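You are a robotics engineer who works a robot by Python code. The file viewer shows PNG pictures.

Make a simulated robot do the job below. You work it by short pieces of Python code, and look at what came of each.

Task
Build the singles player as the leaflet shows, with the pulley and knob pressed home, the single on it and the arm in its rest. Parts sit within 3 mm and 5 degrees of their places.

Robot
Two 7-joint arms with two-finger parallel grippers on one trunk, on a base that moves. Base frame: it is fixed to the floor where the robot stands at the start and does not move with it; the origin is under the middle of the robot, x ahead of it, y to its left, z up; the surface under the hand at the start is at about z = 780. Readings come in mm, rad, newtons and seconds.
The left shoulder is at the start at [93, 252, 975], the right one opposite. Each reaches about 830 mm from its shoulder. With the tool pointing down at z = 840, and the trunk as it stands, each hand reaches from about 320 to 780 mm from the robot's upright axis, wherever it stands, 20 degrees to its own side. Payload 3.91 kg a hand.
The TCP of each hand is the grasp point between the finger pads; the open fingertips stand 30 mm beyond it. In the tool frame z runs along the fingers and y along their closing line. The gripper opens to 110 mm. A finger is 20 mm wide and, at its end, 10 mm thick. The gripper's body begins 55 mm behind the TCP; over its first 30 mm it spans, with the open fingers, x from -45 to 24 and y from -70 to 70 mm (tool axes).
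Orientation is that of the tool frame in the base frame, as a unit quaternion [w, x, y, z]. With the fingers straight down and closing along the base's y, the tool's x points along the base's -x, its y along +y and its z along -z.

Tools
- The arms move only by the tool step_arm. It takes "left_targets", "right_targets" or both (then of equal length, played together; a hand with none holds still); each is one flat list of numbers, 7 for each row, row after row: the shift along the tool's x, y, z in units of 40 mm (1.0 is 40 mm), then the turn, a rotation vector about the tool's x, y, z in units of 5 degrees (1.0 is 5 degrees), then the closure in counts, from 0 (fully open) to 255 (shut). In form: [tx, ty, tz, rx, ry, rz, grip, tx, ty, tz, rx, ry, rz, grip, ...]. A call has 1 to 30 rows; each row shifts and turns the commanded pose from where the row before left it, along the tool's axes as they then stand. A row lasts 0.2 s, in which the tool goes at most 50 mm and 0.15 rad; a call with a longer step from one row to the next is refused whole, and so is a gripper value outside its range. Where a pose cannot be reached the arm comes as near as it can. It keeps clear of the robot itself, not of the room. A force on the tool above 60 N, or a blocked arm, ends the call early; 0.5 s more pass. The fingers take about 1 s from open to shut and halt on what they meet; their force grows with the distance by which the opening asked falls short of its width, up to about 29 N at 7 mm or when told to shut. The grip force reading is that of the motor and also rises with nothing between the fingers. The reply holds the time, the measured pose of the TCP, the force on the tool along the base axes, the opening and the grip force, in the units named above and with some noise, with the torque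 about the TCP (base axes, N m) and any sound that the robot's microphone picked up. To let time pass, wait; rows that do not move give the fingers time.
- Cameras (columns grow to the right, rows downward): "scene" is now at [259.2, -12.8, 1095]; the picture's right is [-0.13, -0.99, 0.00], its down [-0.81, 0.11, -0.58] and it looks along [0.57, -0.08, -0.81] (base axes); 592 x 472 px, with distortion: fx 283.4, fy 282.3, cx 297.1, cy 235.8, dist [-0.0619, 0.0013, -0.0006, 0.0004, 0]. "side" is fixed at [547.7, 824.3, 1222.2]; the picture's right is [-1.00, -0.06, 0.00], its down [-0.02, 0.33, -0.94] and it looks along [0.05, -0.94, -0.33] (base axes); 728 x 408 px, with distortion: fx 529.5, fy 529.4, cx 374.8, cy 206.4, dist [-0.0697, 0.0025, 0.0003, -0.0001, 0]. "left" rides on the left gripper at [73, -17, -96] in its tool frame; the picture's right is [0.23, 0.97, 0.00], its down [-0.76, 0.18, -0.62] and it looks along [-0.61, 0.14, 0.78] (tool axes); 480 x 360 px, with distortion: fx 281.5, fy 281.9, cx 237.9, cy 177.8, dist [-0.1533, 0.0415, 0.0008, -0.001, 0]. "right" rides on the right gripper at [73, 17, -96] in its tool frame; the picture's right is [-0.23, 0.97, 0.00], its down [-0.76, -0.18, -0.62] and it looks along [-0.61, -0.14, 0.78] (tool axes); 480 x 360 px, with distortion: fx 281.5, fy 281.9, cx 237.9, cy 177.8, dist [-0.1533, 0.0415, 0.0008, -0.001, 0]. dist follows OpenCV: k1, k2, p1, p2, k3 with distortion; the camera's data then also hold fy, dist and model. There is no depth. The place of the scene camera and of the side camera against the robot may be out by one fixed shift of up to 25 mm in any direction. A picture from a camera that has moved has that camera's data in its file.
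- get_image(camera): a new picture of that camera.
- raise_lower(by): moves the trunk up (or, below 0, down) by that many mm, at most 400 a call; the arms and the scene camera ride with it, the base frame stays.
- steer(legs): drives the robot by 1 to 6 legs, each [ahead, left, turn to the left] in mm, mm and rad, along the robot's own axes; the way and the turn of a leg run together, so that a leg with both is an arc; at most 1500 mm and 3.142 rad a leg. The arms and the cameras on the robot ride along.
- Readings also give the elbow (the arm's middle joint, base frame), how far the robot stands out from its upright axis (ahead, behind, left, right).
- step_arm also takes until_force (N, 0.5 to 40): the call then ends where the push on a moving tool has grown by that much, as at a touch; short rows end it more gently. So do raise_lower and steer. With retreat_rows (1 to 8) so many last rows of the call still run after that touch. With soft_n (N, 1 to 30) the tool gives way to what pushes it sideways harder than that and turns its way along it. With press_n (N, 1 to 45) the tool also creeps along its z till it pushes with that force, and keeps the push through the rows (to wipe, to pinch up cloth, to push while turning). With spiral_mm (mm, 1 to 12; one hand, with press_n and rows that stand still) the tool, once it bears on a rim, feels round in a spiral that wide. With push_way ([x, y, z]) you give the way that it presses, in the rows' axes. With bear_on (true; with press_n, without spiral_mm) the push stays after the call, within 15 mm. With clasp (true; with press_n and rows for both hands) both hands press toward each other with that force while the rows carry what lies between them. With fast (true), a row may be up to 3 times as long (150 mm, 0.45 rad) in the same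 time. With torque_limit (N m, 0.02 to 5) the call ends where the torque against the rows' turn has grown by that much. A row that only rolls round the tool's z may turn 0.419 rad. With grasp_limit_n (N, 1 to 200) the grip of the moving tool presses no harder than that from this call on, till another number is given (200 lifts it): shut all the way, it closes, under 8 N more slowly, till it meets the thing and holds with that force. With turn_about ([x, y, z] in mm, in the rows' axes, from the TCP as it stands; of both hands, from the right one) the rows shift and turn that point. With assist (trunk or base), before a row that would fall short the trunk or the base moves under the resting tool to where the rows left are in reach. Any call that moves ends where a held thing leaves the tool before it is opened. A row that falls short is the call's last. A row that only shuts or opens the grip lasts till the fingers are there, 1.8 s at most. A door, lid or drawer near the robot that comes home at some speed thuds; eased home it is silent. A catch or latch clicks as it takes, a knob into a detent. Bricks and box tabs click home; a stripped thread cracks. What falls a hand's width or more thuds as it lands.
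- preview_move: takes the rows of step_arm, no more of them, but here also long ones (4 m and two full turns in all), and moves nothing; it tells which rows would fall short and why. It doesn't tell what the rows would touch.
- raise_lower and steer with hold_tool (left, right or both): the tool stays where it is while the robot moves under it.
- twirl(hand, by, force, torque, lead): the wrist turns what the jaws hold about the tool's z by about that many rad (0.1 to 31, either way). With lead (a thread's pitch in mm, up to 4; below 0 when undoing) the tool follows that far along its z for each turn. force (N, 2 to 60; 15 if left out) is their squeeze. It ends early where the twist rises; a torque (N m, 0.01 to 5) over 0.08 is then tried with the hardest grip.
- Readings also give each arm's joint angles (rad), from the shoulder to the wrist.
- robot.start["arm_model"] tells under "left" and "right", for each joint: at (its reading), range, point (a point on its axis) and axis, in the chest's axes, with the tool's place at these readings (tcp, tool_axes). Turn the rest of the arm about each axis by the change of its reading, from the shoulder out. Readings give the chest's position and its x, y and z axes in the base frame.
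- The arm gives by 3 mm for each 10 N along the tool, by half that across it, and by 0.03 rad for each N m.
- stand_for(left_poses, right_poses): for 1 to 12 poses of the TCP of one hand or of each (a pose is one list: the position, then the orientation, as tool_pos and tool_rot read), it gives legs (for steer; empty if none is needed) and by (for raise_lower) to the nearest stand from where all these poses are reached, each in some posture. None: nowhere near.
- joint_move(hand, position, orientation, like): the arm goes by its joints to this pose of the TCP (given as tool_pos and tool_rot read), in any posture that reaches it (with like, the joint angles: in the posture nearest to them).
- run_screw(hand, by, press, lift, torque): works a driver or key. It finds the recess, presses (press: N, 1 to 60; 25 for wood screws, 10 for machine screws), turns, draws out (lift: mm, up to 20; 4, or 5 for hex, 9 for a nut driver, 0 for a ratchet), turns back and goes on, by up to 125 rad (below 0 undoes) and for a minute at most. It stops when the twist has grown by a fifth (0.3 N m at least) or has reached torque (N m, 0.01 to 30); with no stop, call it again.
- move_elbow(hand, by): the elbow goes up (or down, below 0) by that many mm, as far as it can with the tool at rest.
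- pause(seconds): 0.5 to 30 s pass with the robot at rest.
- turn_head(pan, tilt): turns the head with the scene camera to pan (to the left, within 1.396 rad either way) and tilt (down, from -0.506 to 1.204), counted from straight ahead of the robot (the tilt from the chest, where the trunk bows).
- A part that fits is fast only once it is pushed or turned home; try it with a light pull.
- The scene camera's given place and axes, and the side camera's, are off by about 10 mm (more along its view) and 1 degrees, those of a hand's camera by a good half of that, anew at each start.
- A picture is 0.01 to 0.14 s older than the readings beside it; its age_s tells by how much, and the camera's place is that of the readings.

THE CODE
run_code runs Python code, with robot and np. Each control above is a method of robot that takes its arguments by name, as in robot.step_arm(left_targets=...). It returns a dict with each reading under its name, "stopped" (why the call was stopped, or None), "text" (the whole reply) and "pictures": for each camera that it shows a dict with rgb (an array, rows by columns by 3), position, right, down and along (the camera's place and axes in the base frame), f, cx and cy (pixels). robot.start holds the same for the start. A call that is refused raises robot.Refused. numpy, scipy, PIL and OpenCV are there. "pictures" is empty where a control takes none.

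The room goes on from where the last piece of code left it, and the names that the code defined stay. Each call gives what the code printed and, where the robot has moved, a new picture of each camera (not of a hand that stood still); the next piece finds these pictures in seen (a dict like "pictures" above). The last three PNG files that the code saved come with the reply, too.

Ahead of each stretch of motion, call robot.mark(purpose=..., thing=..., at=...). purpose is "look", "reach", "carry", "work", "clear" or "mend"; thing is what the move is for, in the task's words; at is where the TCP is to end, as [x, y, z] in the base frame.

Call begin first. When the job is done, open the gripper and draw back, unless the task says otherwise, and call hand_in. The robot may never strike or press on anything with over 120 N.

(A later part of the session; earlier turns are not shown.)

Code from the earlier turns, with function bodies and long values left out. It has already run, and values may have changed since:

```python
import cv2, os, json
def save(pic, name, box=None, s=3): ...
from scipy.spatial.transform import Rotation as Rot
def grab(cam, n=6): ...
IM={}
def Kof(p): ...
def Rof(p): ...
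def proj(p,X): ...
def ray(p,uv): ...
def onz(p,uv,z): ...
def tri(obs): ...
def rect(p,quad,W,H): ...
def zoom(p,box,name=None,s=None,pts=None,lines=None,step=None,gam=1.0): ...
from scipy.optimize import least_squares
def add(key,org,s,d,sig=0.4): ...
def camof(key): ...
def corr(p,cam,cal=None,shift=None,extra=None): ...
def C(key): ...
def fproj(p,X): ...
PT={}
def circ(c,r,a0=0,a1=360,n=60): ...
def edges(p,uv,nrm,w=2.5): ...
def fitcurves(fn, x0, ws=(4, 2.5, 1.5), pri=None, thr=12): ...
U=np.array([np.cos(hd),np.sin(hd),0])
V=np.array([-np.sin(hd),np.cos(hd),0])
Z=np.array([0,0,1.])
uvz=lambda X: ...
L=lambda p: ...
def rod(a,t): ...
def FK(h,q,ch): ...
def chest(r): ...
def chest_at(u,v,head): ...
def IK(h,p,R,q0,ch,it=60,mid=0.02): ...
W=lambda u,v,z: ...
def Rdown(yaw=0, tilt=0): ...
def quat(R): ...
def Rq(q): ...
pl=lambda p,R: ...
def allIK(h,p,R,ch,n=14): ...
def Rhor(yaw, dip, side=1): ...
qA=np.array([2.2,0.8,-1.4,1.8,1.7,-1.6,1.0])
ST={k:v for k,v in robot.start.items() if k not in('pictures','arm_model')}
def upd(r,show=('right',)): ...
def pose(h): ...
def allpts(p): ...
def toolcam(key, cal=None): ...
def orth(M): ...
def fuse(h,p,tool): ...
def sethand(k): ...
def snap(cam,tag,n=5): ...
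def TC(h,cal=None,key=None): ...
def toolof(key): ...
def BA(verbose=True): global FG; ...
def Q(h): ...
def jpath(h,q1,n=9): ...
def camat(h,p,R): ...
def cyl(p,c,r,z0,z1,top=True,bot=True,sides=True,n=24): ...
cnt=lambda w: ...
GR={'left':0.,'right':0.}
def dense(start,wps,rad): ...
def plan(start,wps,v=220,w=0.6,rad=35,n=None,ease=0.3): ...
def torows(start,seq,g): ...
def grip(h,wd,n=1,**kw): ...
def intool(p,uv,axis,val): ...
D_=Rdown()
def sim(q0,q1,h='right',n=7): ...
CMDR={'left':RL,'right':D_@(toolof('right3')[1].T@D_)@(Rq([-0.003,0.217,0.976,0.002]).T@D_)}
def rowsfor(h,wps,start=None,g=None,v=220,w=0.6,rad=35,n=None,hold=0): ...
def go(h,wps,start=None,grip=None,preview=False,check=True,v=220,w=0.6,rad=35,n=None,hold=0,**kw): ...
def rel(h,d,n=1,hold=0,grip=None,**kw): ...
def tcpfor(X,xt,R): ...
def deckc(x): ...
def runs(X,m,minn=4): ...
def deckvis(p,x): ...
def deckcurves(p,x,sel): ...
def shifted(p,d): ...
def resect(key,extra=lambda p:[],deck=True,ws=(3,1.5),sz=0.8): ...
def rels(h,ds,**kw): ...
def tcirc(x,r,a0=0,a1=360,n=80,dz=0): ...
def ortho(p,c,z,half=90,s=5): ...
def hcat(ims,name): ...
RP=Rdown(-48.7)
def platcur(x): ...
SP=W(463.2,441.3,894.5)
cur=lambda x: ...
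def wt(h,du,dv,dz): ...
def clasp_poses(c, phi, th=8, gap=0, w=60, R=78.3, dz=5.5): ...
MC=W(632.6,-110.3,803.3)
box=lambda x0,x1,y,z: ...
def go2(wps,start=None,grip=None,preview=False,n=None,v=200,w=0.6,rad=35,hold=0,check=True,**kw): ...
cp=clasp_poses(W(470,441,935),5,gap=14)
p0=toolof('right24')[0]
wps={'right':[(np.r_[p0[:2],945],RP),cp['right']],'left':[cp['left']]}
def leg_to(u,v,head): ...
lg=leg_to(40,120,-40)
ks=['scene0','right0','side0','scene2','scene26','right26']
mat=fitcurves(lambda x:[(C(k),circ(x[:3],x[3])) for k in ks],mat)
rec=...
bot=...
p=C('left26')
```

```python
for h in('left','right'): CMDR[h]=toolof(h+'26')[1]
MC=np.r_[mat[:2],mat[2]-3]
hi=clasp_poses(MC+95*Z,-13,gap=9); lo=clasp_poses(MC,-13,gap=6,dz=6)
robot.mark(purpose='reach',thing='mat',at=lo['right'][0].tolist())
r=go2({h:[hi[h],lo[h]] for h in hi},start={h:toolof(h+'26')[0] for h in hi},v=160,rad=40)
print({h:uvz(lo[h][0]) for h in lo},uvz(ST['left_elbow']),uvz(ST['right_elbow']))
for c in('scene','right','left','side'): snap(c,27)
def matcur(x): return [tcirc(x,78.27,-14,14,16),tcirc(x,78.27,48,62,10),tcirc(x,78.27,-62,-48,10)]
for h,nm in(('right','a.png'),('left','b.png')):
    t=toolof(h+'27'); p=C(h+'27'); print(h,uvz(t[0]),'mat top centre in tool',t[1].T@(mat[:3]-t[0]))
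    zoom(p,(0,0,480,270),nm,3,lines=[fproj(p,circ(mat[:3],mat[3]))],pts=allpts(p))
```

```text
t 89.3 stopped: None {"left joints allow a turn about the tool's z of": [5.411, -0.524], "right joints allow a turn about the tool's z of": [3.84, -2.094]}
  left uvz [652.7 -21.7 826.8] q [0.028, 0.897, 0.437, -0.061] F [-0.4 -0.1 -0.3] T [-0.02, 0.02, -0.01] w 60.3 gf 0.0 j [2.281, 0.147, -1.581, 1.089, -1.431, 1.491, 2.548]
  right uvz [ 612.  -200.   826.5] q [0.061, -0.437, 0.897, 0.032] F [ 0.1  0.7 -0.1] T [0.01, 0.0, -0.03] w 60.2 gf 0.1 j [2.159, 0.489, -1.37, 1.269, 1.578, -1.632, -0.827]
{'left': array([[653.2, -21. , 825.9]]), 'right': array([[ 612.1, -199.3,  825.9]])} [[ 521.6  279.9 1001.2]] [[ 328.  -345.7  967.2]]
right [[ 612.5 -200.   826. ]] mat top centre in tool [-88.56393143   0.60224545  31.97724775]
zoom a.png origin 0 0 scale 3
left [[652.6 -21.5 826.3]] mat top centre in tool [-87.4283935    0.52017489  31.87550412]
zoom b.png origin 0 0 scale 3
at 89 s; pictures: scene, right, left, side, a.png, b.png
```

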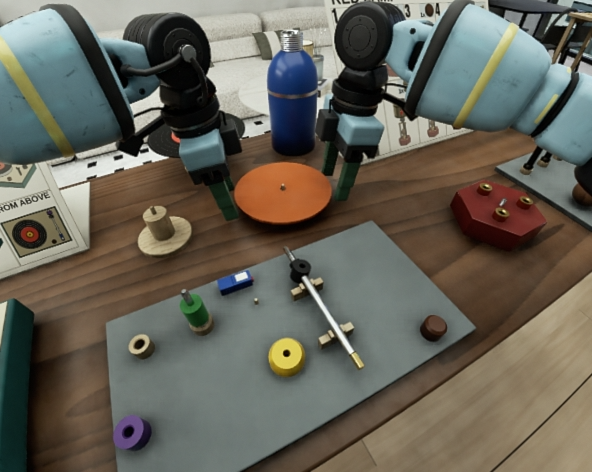

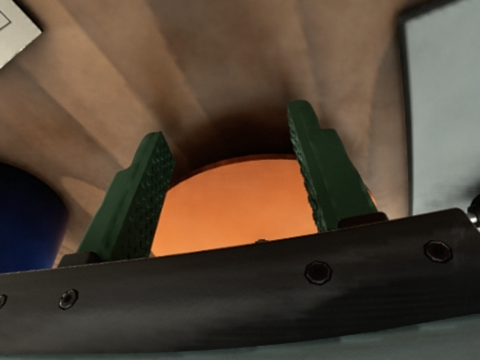

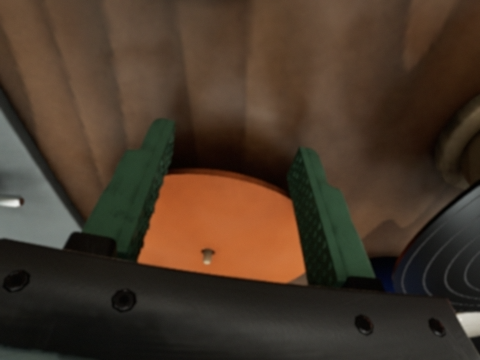

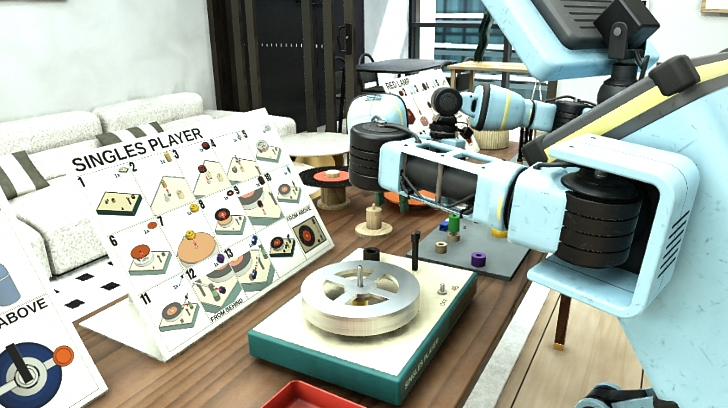

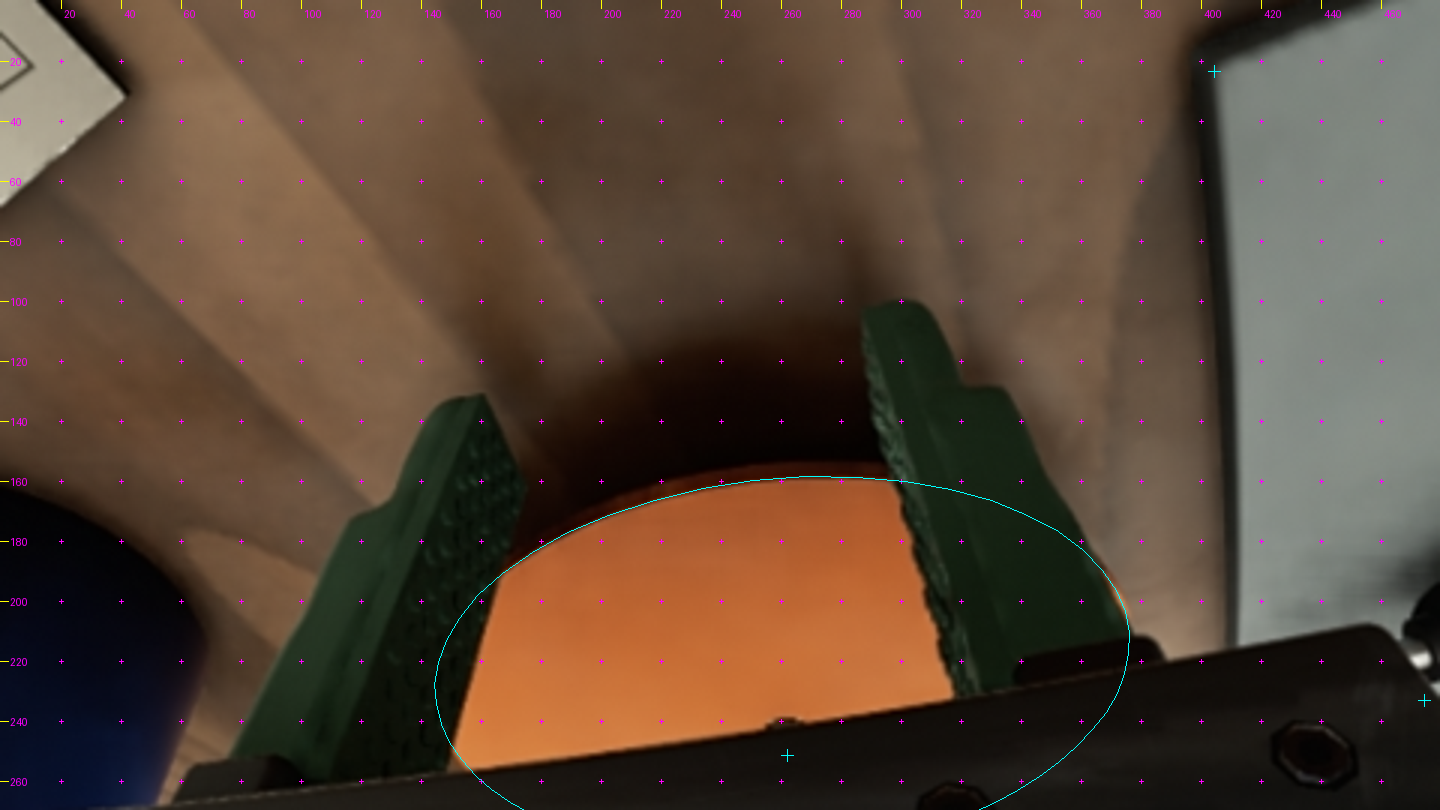

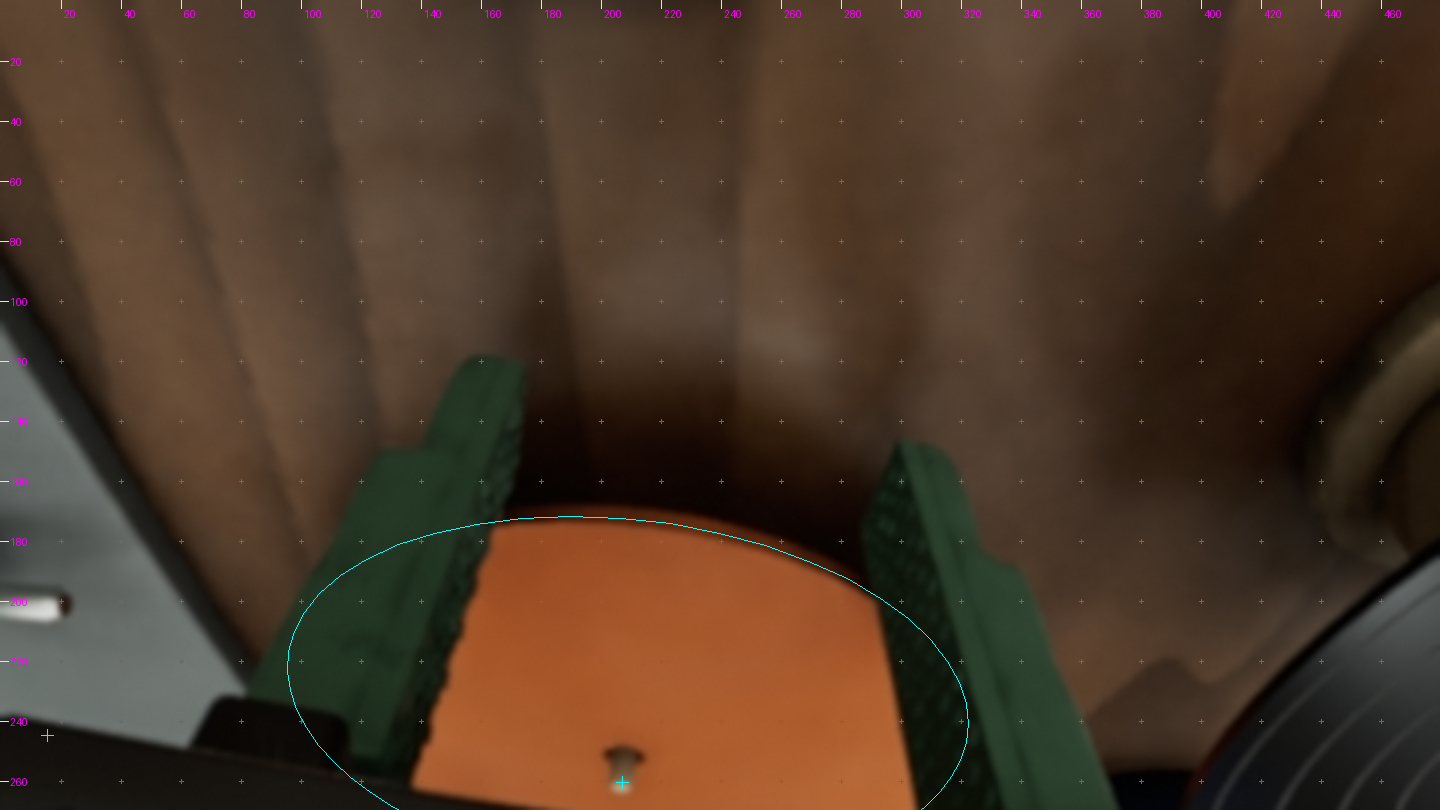

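```python
def rows2(dl,dr=None):
    dr=dl if dr is None else dr; a={}
    for h,ds in(('left',dl),('right',dr)):
        rows=[]
        for d in ds: rows+=[float(x) for x in CMDR[h].T@np.array(d,float)/40]+[0,0,0,GR[h]]
        a[h+'_targets']=rows
    return a
def midpt():
    pl_,pr_=pose('left')[0],pose('right')[0]; return (CMDR['right'].T@((pl_-pr_)/2)).tolist()
eL=Rdown(-90-13,0)[:,0]
robot.mark(purpose='reach',thing='mat',at=(lo['right'][0]+6*eL).tolist())
r=upd(robot.step_arm(**rows2([-eL*2.4]*2,[eL*3.0]*2)),('left','right'))
r=upd(robot.step_arm(**rows2([0*Z]*7),press_n=6,clasp=True,turn_about=midpt()),('left','right'))
print(np.linalg.norm(pose('left')[0]-pose('right')[0]))
for c in('scene','right','left'): snap(c,28)
for h,nm in(('right','a.png'),('left','b.png')):
    t=toolof(h+'28'); p=C(h+'28'); print(h,uvz(t[0]),'mat top centre in tool',t[1].T@(mat[:3]-t[0]))
    zoom(p,(100,80,400,280),nm,4,lines=[fproj(p,circ(mat[:3],mat[3]))],pts=allpts(p))
```

```text
t 90.2 stopped: None {"left joints allow a turn about the tool's z of": [5.411, -0.524], "right joints allow a turn about the tool's z of": [3.84, -2.094]}
  left uvz [651.5 -25.8 826.5] q [0.029, 0.896, 0.438, -0.063] F [-0.6  0.8  0.4] T [0.0, 0.0, 0.01] w 60.3 gf 0.0 j [2.285, 0.133, -1.58, 1.073, -1.431, 1.492, 2.548]
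  right uvz [ 614.  -192.3  825.9] q [0.061, -0.437, 0.897, 0.031] F [ 0.2 -0.   0.2] T [0.0, 0.02, 0.02] w 60.2 gf 0.2 j [2.182, 0.48, -1.403, 1.264, 1.6, -1.614, -0.817]
t 91.7 stopped: None {'left_mean force': [3.17, 3.58, 0.52], 'right_mean force': [-3.52, -3.01, 0.46], "left joints allow a turn about the tool's z of": [5.411, -0.524], "right joints allow a turn about the tool's z of": [3.84, -2.094]}
  left uvz [651.5 -28.  826.3] q [0.028, 0.896, 0.44, -0.058] F [2.3 7.  1.1] T [0.11, -0.09, -0.02] w 60.3 gf 0.1 j [2.286, 0.12, -1.581, 1.059, -1.433, 1.497, 2.548]
  right uvz [ 614.4 -190.8  826.8] q [0.059, -0.438, 0.897, 0.031] F [-2.4 -6.4  0. ] T [-0.09, 0.09, 0.12] w 60.4 gf 0.5 j [2.183, 0.471, -1.403, 1.258, 1.597, -1.62, -0.817]
166.98389143866547
right [[ 614.7 -190.7  825.9]] mat top centre in tool [-79.26067879   0.53199782  30.13826642]
zoom a.png origin 100 80 scale 4
left [[651.9 -28.2 825.7]] mat top centre in tool [-81.03569668  -0.73145897  29.81573139]
zoom b.png origin 100 80 scale 4
at 92 s; pictures: scene, right, left, side, a.png, b.png
```

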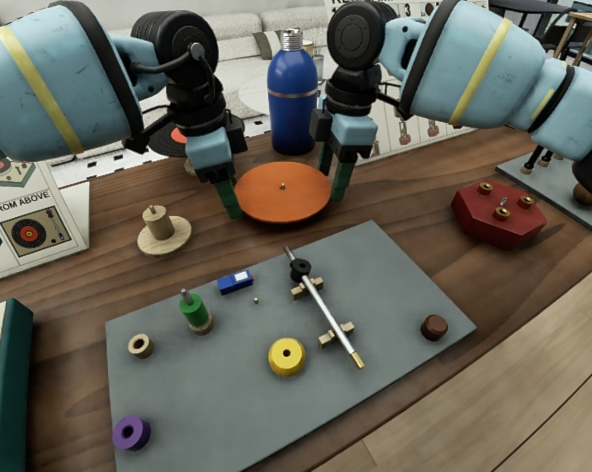

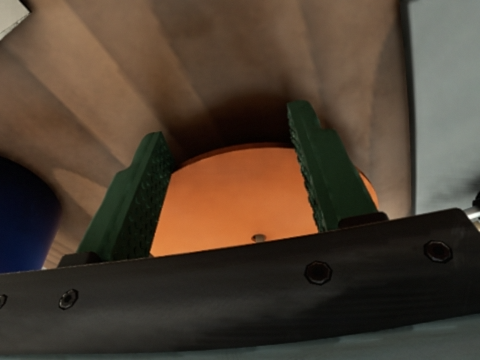

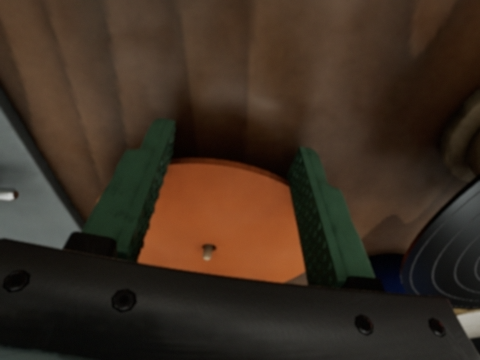

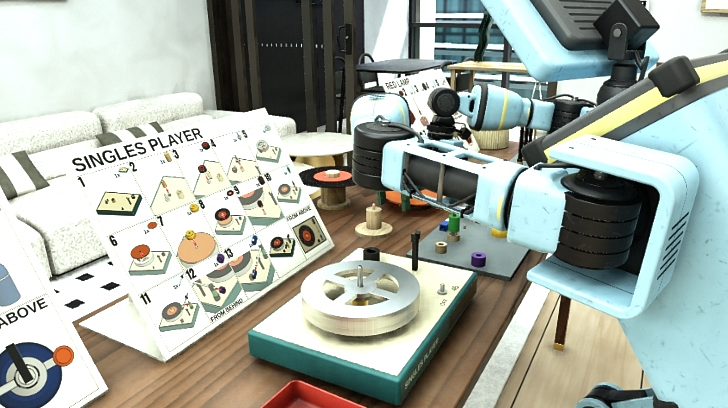

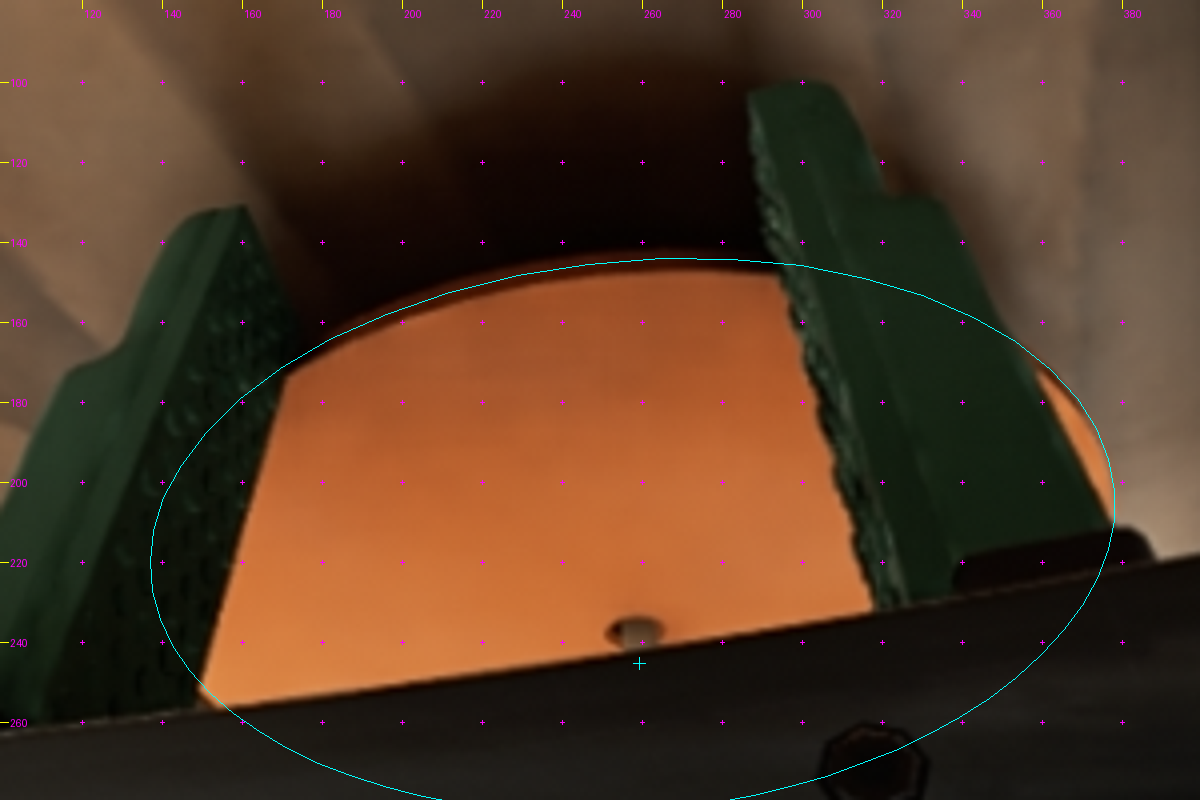

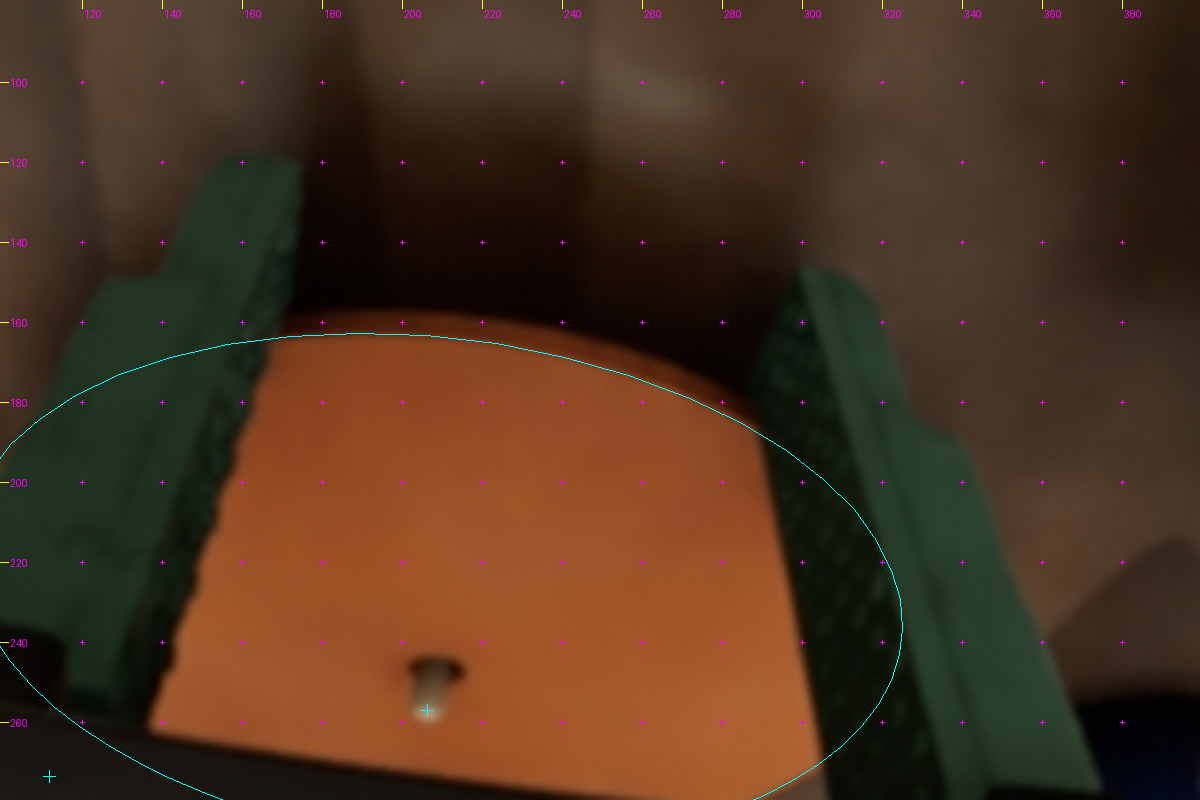

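```python
def deltas(wps,v=100,rad=35):
    I=np.eye(3); seq=plan((np.zeros(3),I),[(np.array(w,float),I) for w in wps],v=v,rad=rad); P=np.array([np.zeros(3)]+[s[0] for s in seq]); return list(np.diff(P,axis=0))
robot.mark(purpose='carry',thing='mat',at=clasp_poses(W(463,441,870),7)['right'][0].tolist())
r=upd(robot.step_arm(**rows2(deltas([30*Z],v=40)),press_n=6,clasp=True,turn_about=midpt()),('left','right'))
print(np.linalg.norm(pose('left')[0]-pose('right')[0]))
for c in('scene','right','left'): snap(c,29)
hcat([zoom(IM[h+'29'],(100,80,400,280),None,2) for h in('right','left')],'a.png')
zoom(IM['scene29'],(200,130,370,240),'b.png',6)
```

```text
t 93.6 stopped: None {"left joints allow a turn about the tool's z of": [5.411, -0.524], "right joints allow a turn about the tool's z of": [3.84, -2.094]}
  left uvz [651.  -28.3 856.8] q [0.028, 0.896, 0.439, -0.058] F [ 1.8  5.5 -0.4] T [0.11, -0.1, -0.02] w 60.3 gf 0.0 j [2.33, 0.113, -1.559, 1.042, -1.41, 1.545, 2.543]
  right uvz [ 614.2 -189.9  855.9] q [0.059, -0.438, 0.897, 0.03] F [-2.5 -6.1 -0.5] T [-0.11, 0.08, 0.13] w 60.4 gf 0.6 j [2.224, 0.461, -1.379, 1.244, 1.616, -1.674, -0.812]
165.70509949908
zoom None origin 100 80 scale 2
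zoom None origin 100 80 scale 2
zoom b.png origin 200 130 scale 6
at 94 s; pictures: scene, right, left, side, a.png, b.png
```

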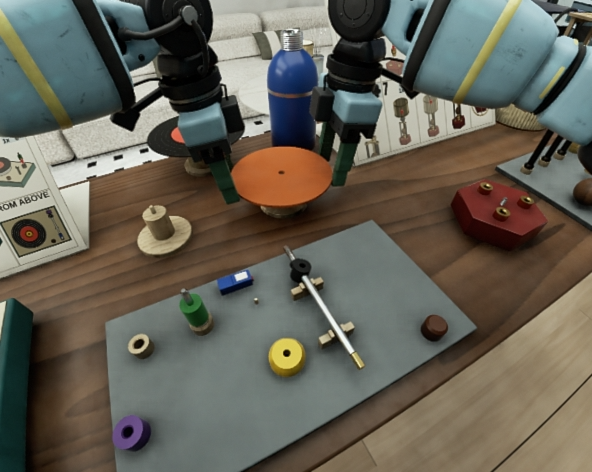

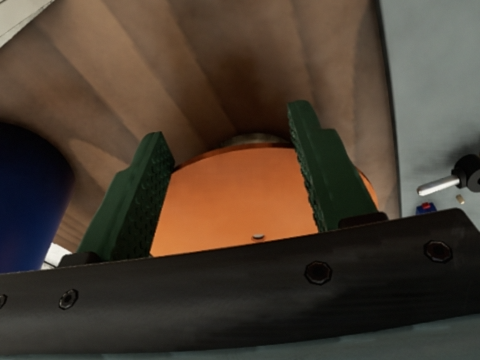

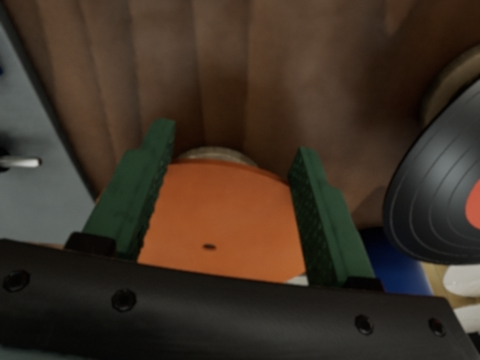

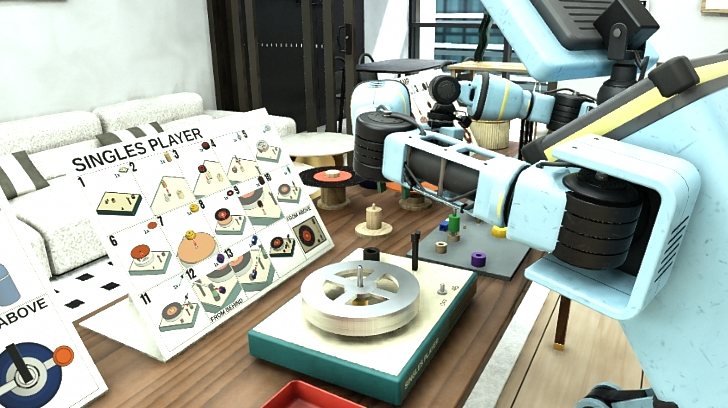

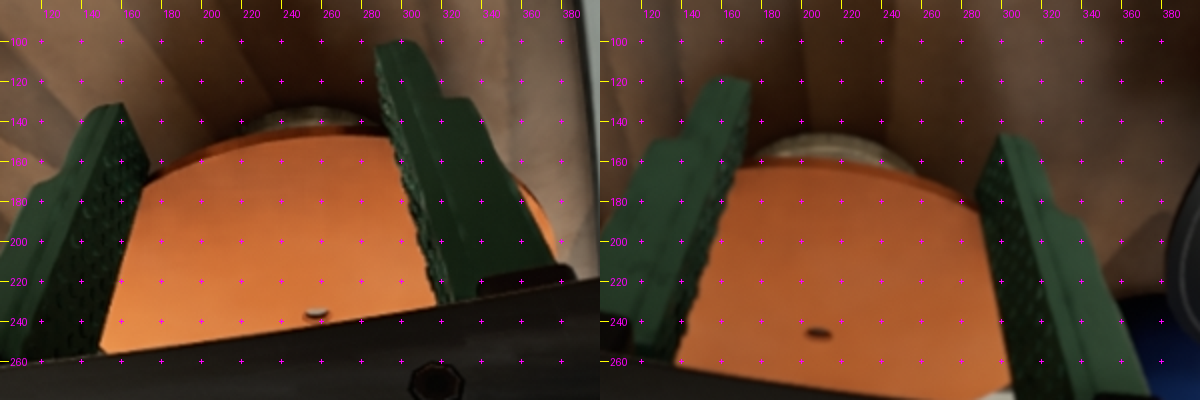

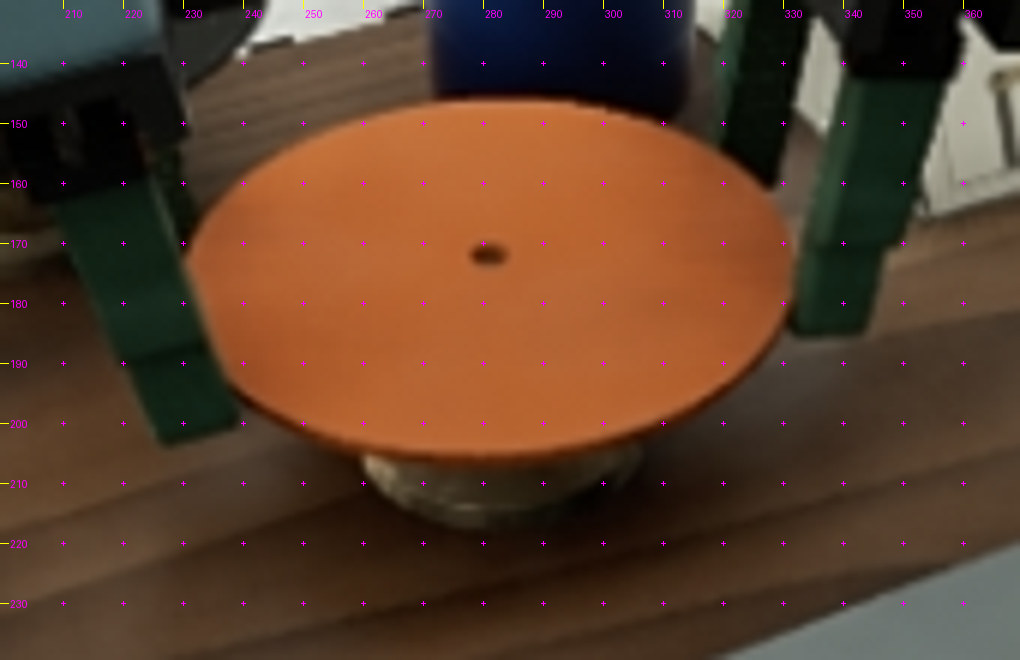

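```python
RC=np.r_[rec[:2],848.3]
def recpose(c,yaw,dip,zpad,ov=14,side=1):
    R=Rhor(yaw,dip,side); d=Rhor(yaw,0)[:,2]; tip=np.r_[c[:2],zpad]-d*(87.5-ov); return tip-30*R[:,2],R
print('camera side for side=1',uvz(Rhor(0,0,1)[:,0]))
def best(h,p,R,ch,seeds,mid=0.02):
    b=None
    for q0 in seeds:
        o=IK(h,p,R,q0,ch,90,mid)
        if b is None or (o[1]+o[2]-o[3])<(b[1]+b[2]-b[3]): b=o
    return b
def show(n,h,o,ch): pts=FK(h,o[0],ch)[2]; print('  ',n,o[0].round(2),round(o[1],1),round(o[3],2),'elbow',uvz(pts[3])[0].round(0),'wrist',uvz(pts[5])[0].round(0))
for st in[(-100,380,-22),(-130,400,-20),(-110,350,-18)]:
    ch=chest_at(*st); print(st); cp=clasp_poses(W(463,441,925),-13+40+st[2])
    show('matL','left',best('left',*cp['left'],ch,[[2.43,0.5,-1.5,1.6,-1.2,1.6,2.5]]),ch)
    show('matR','right',best('right',*cp['right'],ch,[[2.4,0.8,-1.5,1.5,1.7,-1.65,-0.3]]),ch)
    show('adapP','right',best('right',W(463,441,945),D_,ch,[qA]),ch)
    for sd in(1,-1):
        for n,ps_ in(('rec',recpose(RC,5,8,848,side=sd)),('recP',recpose(SP,25,4,878,side=sd))):
            show(n+str(sd),'right',best('right',*ps_,ch,[[2.5,0.8,-1.8,1.3,a,b,c] for a in(0.3,-0.5) for b in(-.6,.6) for c in(-1.5,0,1.5)],mid=0.003),ch)
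```

```text
camera side for side=1 [[0. 1. 0.]]
(-100, 380, -22)
   matL [ 2.57  0.51 -1.6   1.51 -1.21  1.61  2.64] 0.0 0.36 elbow [ 260.  786. 1079.] wrist [ 453.  553. 1136.]
   matR [ 2.45  0.33 -1.43  1.39  1.82 -1.7  -0.49] 0.0 0.31 elbow [ 325.   71. 1055.] wrist [ 473.  330. 1136.]
   adapP [ 2.5   0.02 -1.5   1.13  1.8  -1.76  1.19] 0.0 0.25 elbow [ 324.  173. 1072.] wrist [ 463.  441. 1135.]
   rec1 [ 1.49  0.81 -0.59  1.27  0.64 -0.36  1.92] 0.0 1.09 elbow [216. -85. 834.] wrist [519. -46. 879.]
   recP1 [ 0.62 -0.25 -0.64  2.44 -0.32 -1.03  1.54] 0.0 0.08 elbow [ 18. 233. 657.] wrist [198. 318. 893.]
   rec-1 [ 1.56  0.87 -0.75  1.27  0.55 -0.32 -1.03] 0.0 1.23 elbow [216. -97. 852.] wrist [519. -46. 879.]
   recP-1 [ 1.03  0.18 -0.91  2.44 -0.41 -1.27 -0.96] 0.0 0.08 elbow [150. 104. 675.] wrist [198. 318. 893.]
(-130, 400, -20)
   matL [ 2.56  0.35 -1.61  1.31 -1.21  1.6   2.59] 0.0 0.41 elbow [ 238.  770. 1082.] wrist [ 449.  552. 1136.]
   matR [ 2.45  0.38 -1.44  1.3   1.81 -1.72 -0.63] 0.0 0.29 elbow [ 303.   89. 1053.] wrist [ 477.  330. 1136.]
   adapP [ 2.5   0.09 -1.52  1.09  1.78 -1.77  1.11] 0.0 0.24 elbow [ 305.  184. 1069.] wrist [ 463.  441. 1135.]
   rec1 [ 1.53  0.77 -0.52  1.08  0.94 -0.33  1.53] 0.0 1.05 elbow [213. -46. 839.] wrist [519. -46. 879.]
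   recP1 [ 0.68 -0.22 -0.49  2.43 -0.19 -1.05  1.5 ] 0.0 0.08 elbow [ 15. 246. 655.] wrist [198. 318. 893.]
   rec-1 [ 1.56  0.8  -0.58  1.08  0.93 -0.31 -1.55] 0.0 1.05 elbow [212. -51. 845.] wrist [519. -46. 879.]
   recP-1 [ 1.03  0.26 -0.78  2.43 -0.31 -1.21 -0.97] 0.0 0.08 elbow [131. 105. 679.] wrist [198. 318. 893.]
(-110, 350, -18)
   matL [ 2.56  0.45 -1.6   1.43 -1.21  1.61  2.61] 0.0 0.39 elbow [ 230.  765. 1080.] wrist [ 446.  552. 1136.]
   matR [ 2.45  0.33 -1.44  1.33  1.82 -1.71 -0.55] 0.0 0.3 elbow [ 336.   70. 1054.] wrist [ 480.  330. 1136.]
   adapP [ 2.5   0.03 -1.51  1.08  1.79 -1.76  1.2 ] 0.0 0.24 elbow [ 328.  171. 1070.] wrist [ 463.  441. 1135.]
   rec1 [ 1.36  0.78 -0.37  1.35  0.56 -0.45  1.87] 0.0 1.13 elbow [222. -90. 809.] wrist [519. -46. 879.]
   recP1 [ 0.65 -0.26 -0.64  2.4  -0.41 -1.03  1.61] 0.0 0.11 elbow [ 26. 215. 658.] wrist [198. 318. 893.]
   rec-1 [ 1.8   1.04 -1.23  1.35  0.04 -0.32 -0.2 ] 0.0 1.17 elbow [ 226. -138.  906.] wrist [519. -46. 879.]
   recP-1 [ 1.02  0.13 -0.89  2.4  -0.48 -1.28 -0.98] 0.0 0.11 elbow [153. 107. 672.] wrist [198. 318. 893.]
at 94 s; pictures: none, as the robot has not moved
```

```python
a=rows2(deltas([50*Z,W(-30,100,92)],v=90,rad=40))
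tx=robot.preview_move(**a)['text']; print(tx); assert 'every row' in tx
r=upd(robot.step_arm(**a,press_n=6,clasp=True,turn_about=midpt()),('left','right'))
def holdok():
    f=[np.linalg.norm(ST[h+'_ft_force'][:2]) for h in('left','right')]; d=np.linalg.norm(pose('left')[0]-pose('right')[0]); print(f,d); return min(f)>3 and 163<d<170
assert holdok()
snap('right',30); h0=np.arctan2(-chest(ST)[1][0,1],chest(ST)[1][1,1])
dif=np.abs(IM['right30']['rgb'][150:235,180:290].astype(float)-IM['right29']['rgb'][150:235,180:290]).mean(); print(dif)
lg=leg_to(-110,380,-21); print(lg)
r=upd(robot.steer(legs=[lg]),('left','right')); print(ST['robot x, y, heading']); holdok()
h1=np.arctan2(-chest(ST)[1][0,1],chest(ST)[1][1,1])
for h in CMDR: CMDR[h]=rod(Z,h1-h0)@CMDR[h]
for c in('scene','right','left','side'): snap(c,31)
```

```text
every row is in reach
t 96.4 stopped: None {"left joints allow a turn about the tool's z of": [5.585, -0.349], "right joints allow a turn about the tool's z of": [3.491, -2.443]}
  left uvz [619.2  66.8 947.5] q [0.03, 0.896, 0.439, -0.063] F [-0.6 -0.6 -0.3] T [0.01, -0.02, -0.02] w 60.3 gf 0.0 j [2.461, 0.417, -1.466, 1.417, -1.307, 1.681, 2.655]
  right uvz [584.6 -86.3 947.8] q [0.062, -0.436, 0.897, 0.031] F [-0.2 -0.3 -0.2] T [0.0, 0.01, -0.04] w 60.0 gf 0.0 j [2.346, 0.309, -1.281, 1.328, 1.695, -1.803, -0.536]
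[np.float64(0.8544003745317532), np.float64(0.36055512754639896)] 157.03802087392722
Traceback (most recent call last):
  File "code57", line 7, in <module>
    assert holdok()
           ~~~~~~^^
AssertionError
at 96 s; pictures: scene, right, left, side
```

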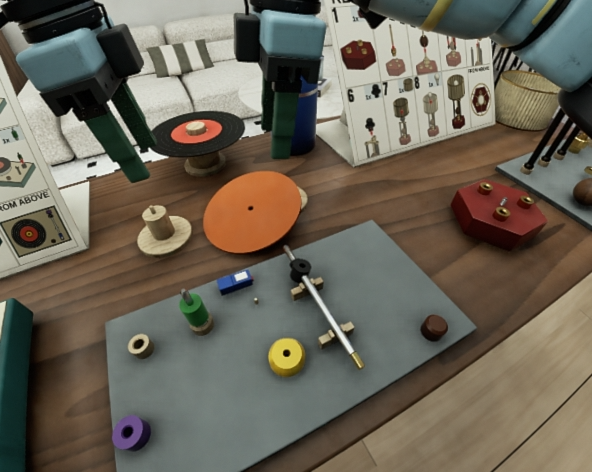

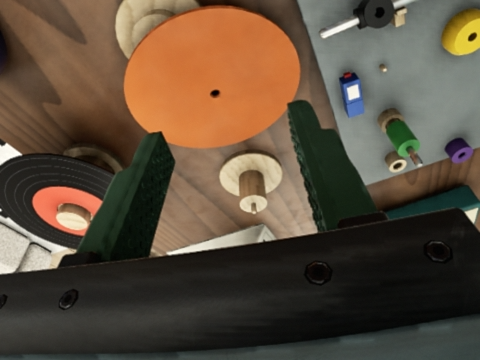

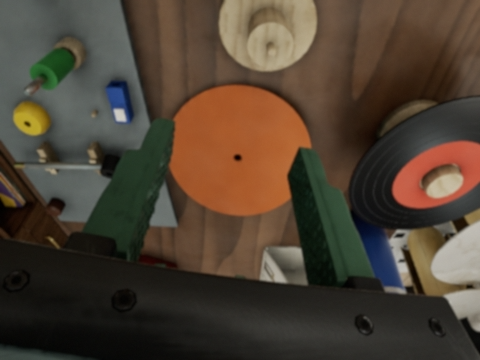

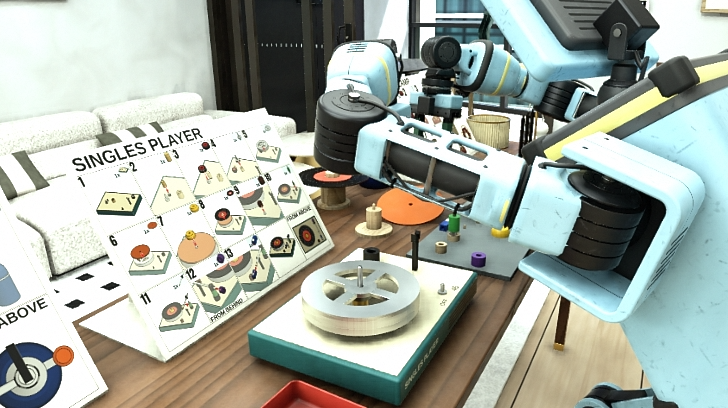

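```python
print(r['text'][-500:])
for c in('scene','right','left','side'): snap(c,31)
ps=[C(c+'31') for c in('scene','right','left','side')]
c0,e=tri([(ps[0],np.array([250,208.])),(ps[1],np.array([214.5,93.])),(ps[2],np.array([237.5,157.5]))]); print(uvz(c0),e)
def maskfit(ps,x0,R=78.27):
    pts=[]
    for p in ps:
        hsv=cv2.cvtColor(p['rgb'],cv2.COLOR_RGB2HSV); m=((hsv[...,0]>6)&(hsv[...,0]<18)&(hsv[...,1]>150)&(hsv[...,2]>130)).astype(np.uint8)
        n,lab,st_,_=cv2.connectedComponentsWithStats(m); k=1+st_[1:,4].argmax()
        cn=cv2.findContours((lab==k).astype(np.uint8),cv2.RETR_EXTERNAL,cv2.CHAIN_APPROX_NONE)[0][0][::4,0,:]; pts.append(ray(p,cn))
    def res(x):
        n=Rot.from_rotvec(np.radians([x[3],x[4],0])).apply(Z); o=[]
        for p,d in zip(ps,pts):
            X=p['position']+d*(((x[:3]-p['position'])@n)/(d@n))[:,None]; o.append(np.linalg.norm(X-x[:3],axis=1)-R)
        return np.concatenate(o)
    return least_squares(res,x0,loss='cauchy').x
xm=maskfit(ps[:3],[*c0,0,0]); print(xm)
xm=fitcurves(lambda x:[(p,tcirc(x,78.27)) for p in ps],xm,ws=(2,1.5))
nm=Rot.from_rotvec(np.radians([xm[3],xm[4],0])).apply(Z); print('centre',uvz(xm[:3]),'normal',nm@np.array([U,V,Z]).T,'tilt',np.degrees(np.arccos(nm[2])))
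rim=tcirc(xm,78.27,n=361); print('low',uvz(rim[rim[:,2].argmin()]),'high',uvz(rim[rim[:,2].argmax()]))
zoom(ps[0],(130,140,380,380),'a.png',5,pts=allpts(ps[0]),lines=[fproj(ps[0],rim)])
zoom(ps[1],(0,0,480,270),'b.png',3,pts=allpts(ps[1]),lines=[fproj(ps[1],rim)])
zoom(ps[3],(345,170,475,250),'c.png',8,lines=[fproj(ps[3],rim)])
```

```text
309, -1.281, 1.328, 1.695, -1.803, -0.536]
right_elbow: [194.3, -416.5, 1031.2]
left joints allow a turn about the tool's z of: [5.585, -0.349]
right joints allow a turn about the tool's z of: [3.491, -2.443]
trunk travel left (down, up): [-238.0, 276.0]
robot x, y, heading: [91.4, 102.2, -0.7]
stands out: [640.0, 322.0, 430.0, 402.0]
chest position: [147.7, 50.0, 991.4]
chest axes: [[0.6128, -0.5144, -0.5999], [0.6429, 0.7659, -0.0001], [0.4595, -0.3857, 0.8001]]
head pan, tilt: [-0.202, 0.799]
[[615.8 -47.9 801.5]] [array([ 0.3, -0. ]), array([0.7, 0.1]), array([0.6, 0. ])]
[ 538.067164   -304.42838918  801.63138763  -14.52920778    4.18926719]
fit [ 537.7  -303.6   802.32  -14.94    3.67] n 281 mad 0.18
centre [[615.6 -47.9 802.3]] normal [-0.05149816  0.26017397  0.96418745] tilt 15.38012706274528
low [[601.2  26.2 781.6]] high [[ 630.  -122.   823.1]]
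zoom a.png origin 130 140 scale 5
zoom b.png origin 0 0 scale 3
zoom c.png origin 345 170 scale 8
at 96 s; pictures: a.png, b.png, c.png
```

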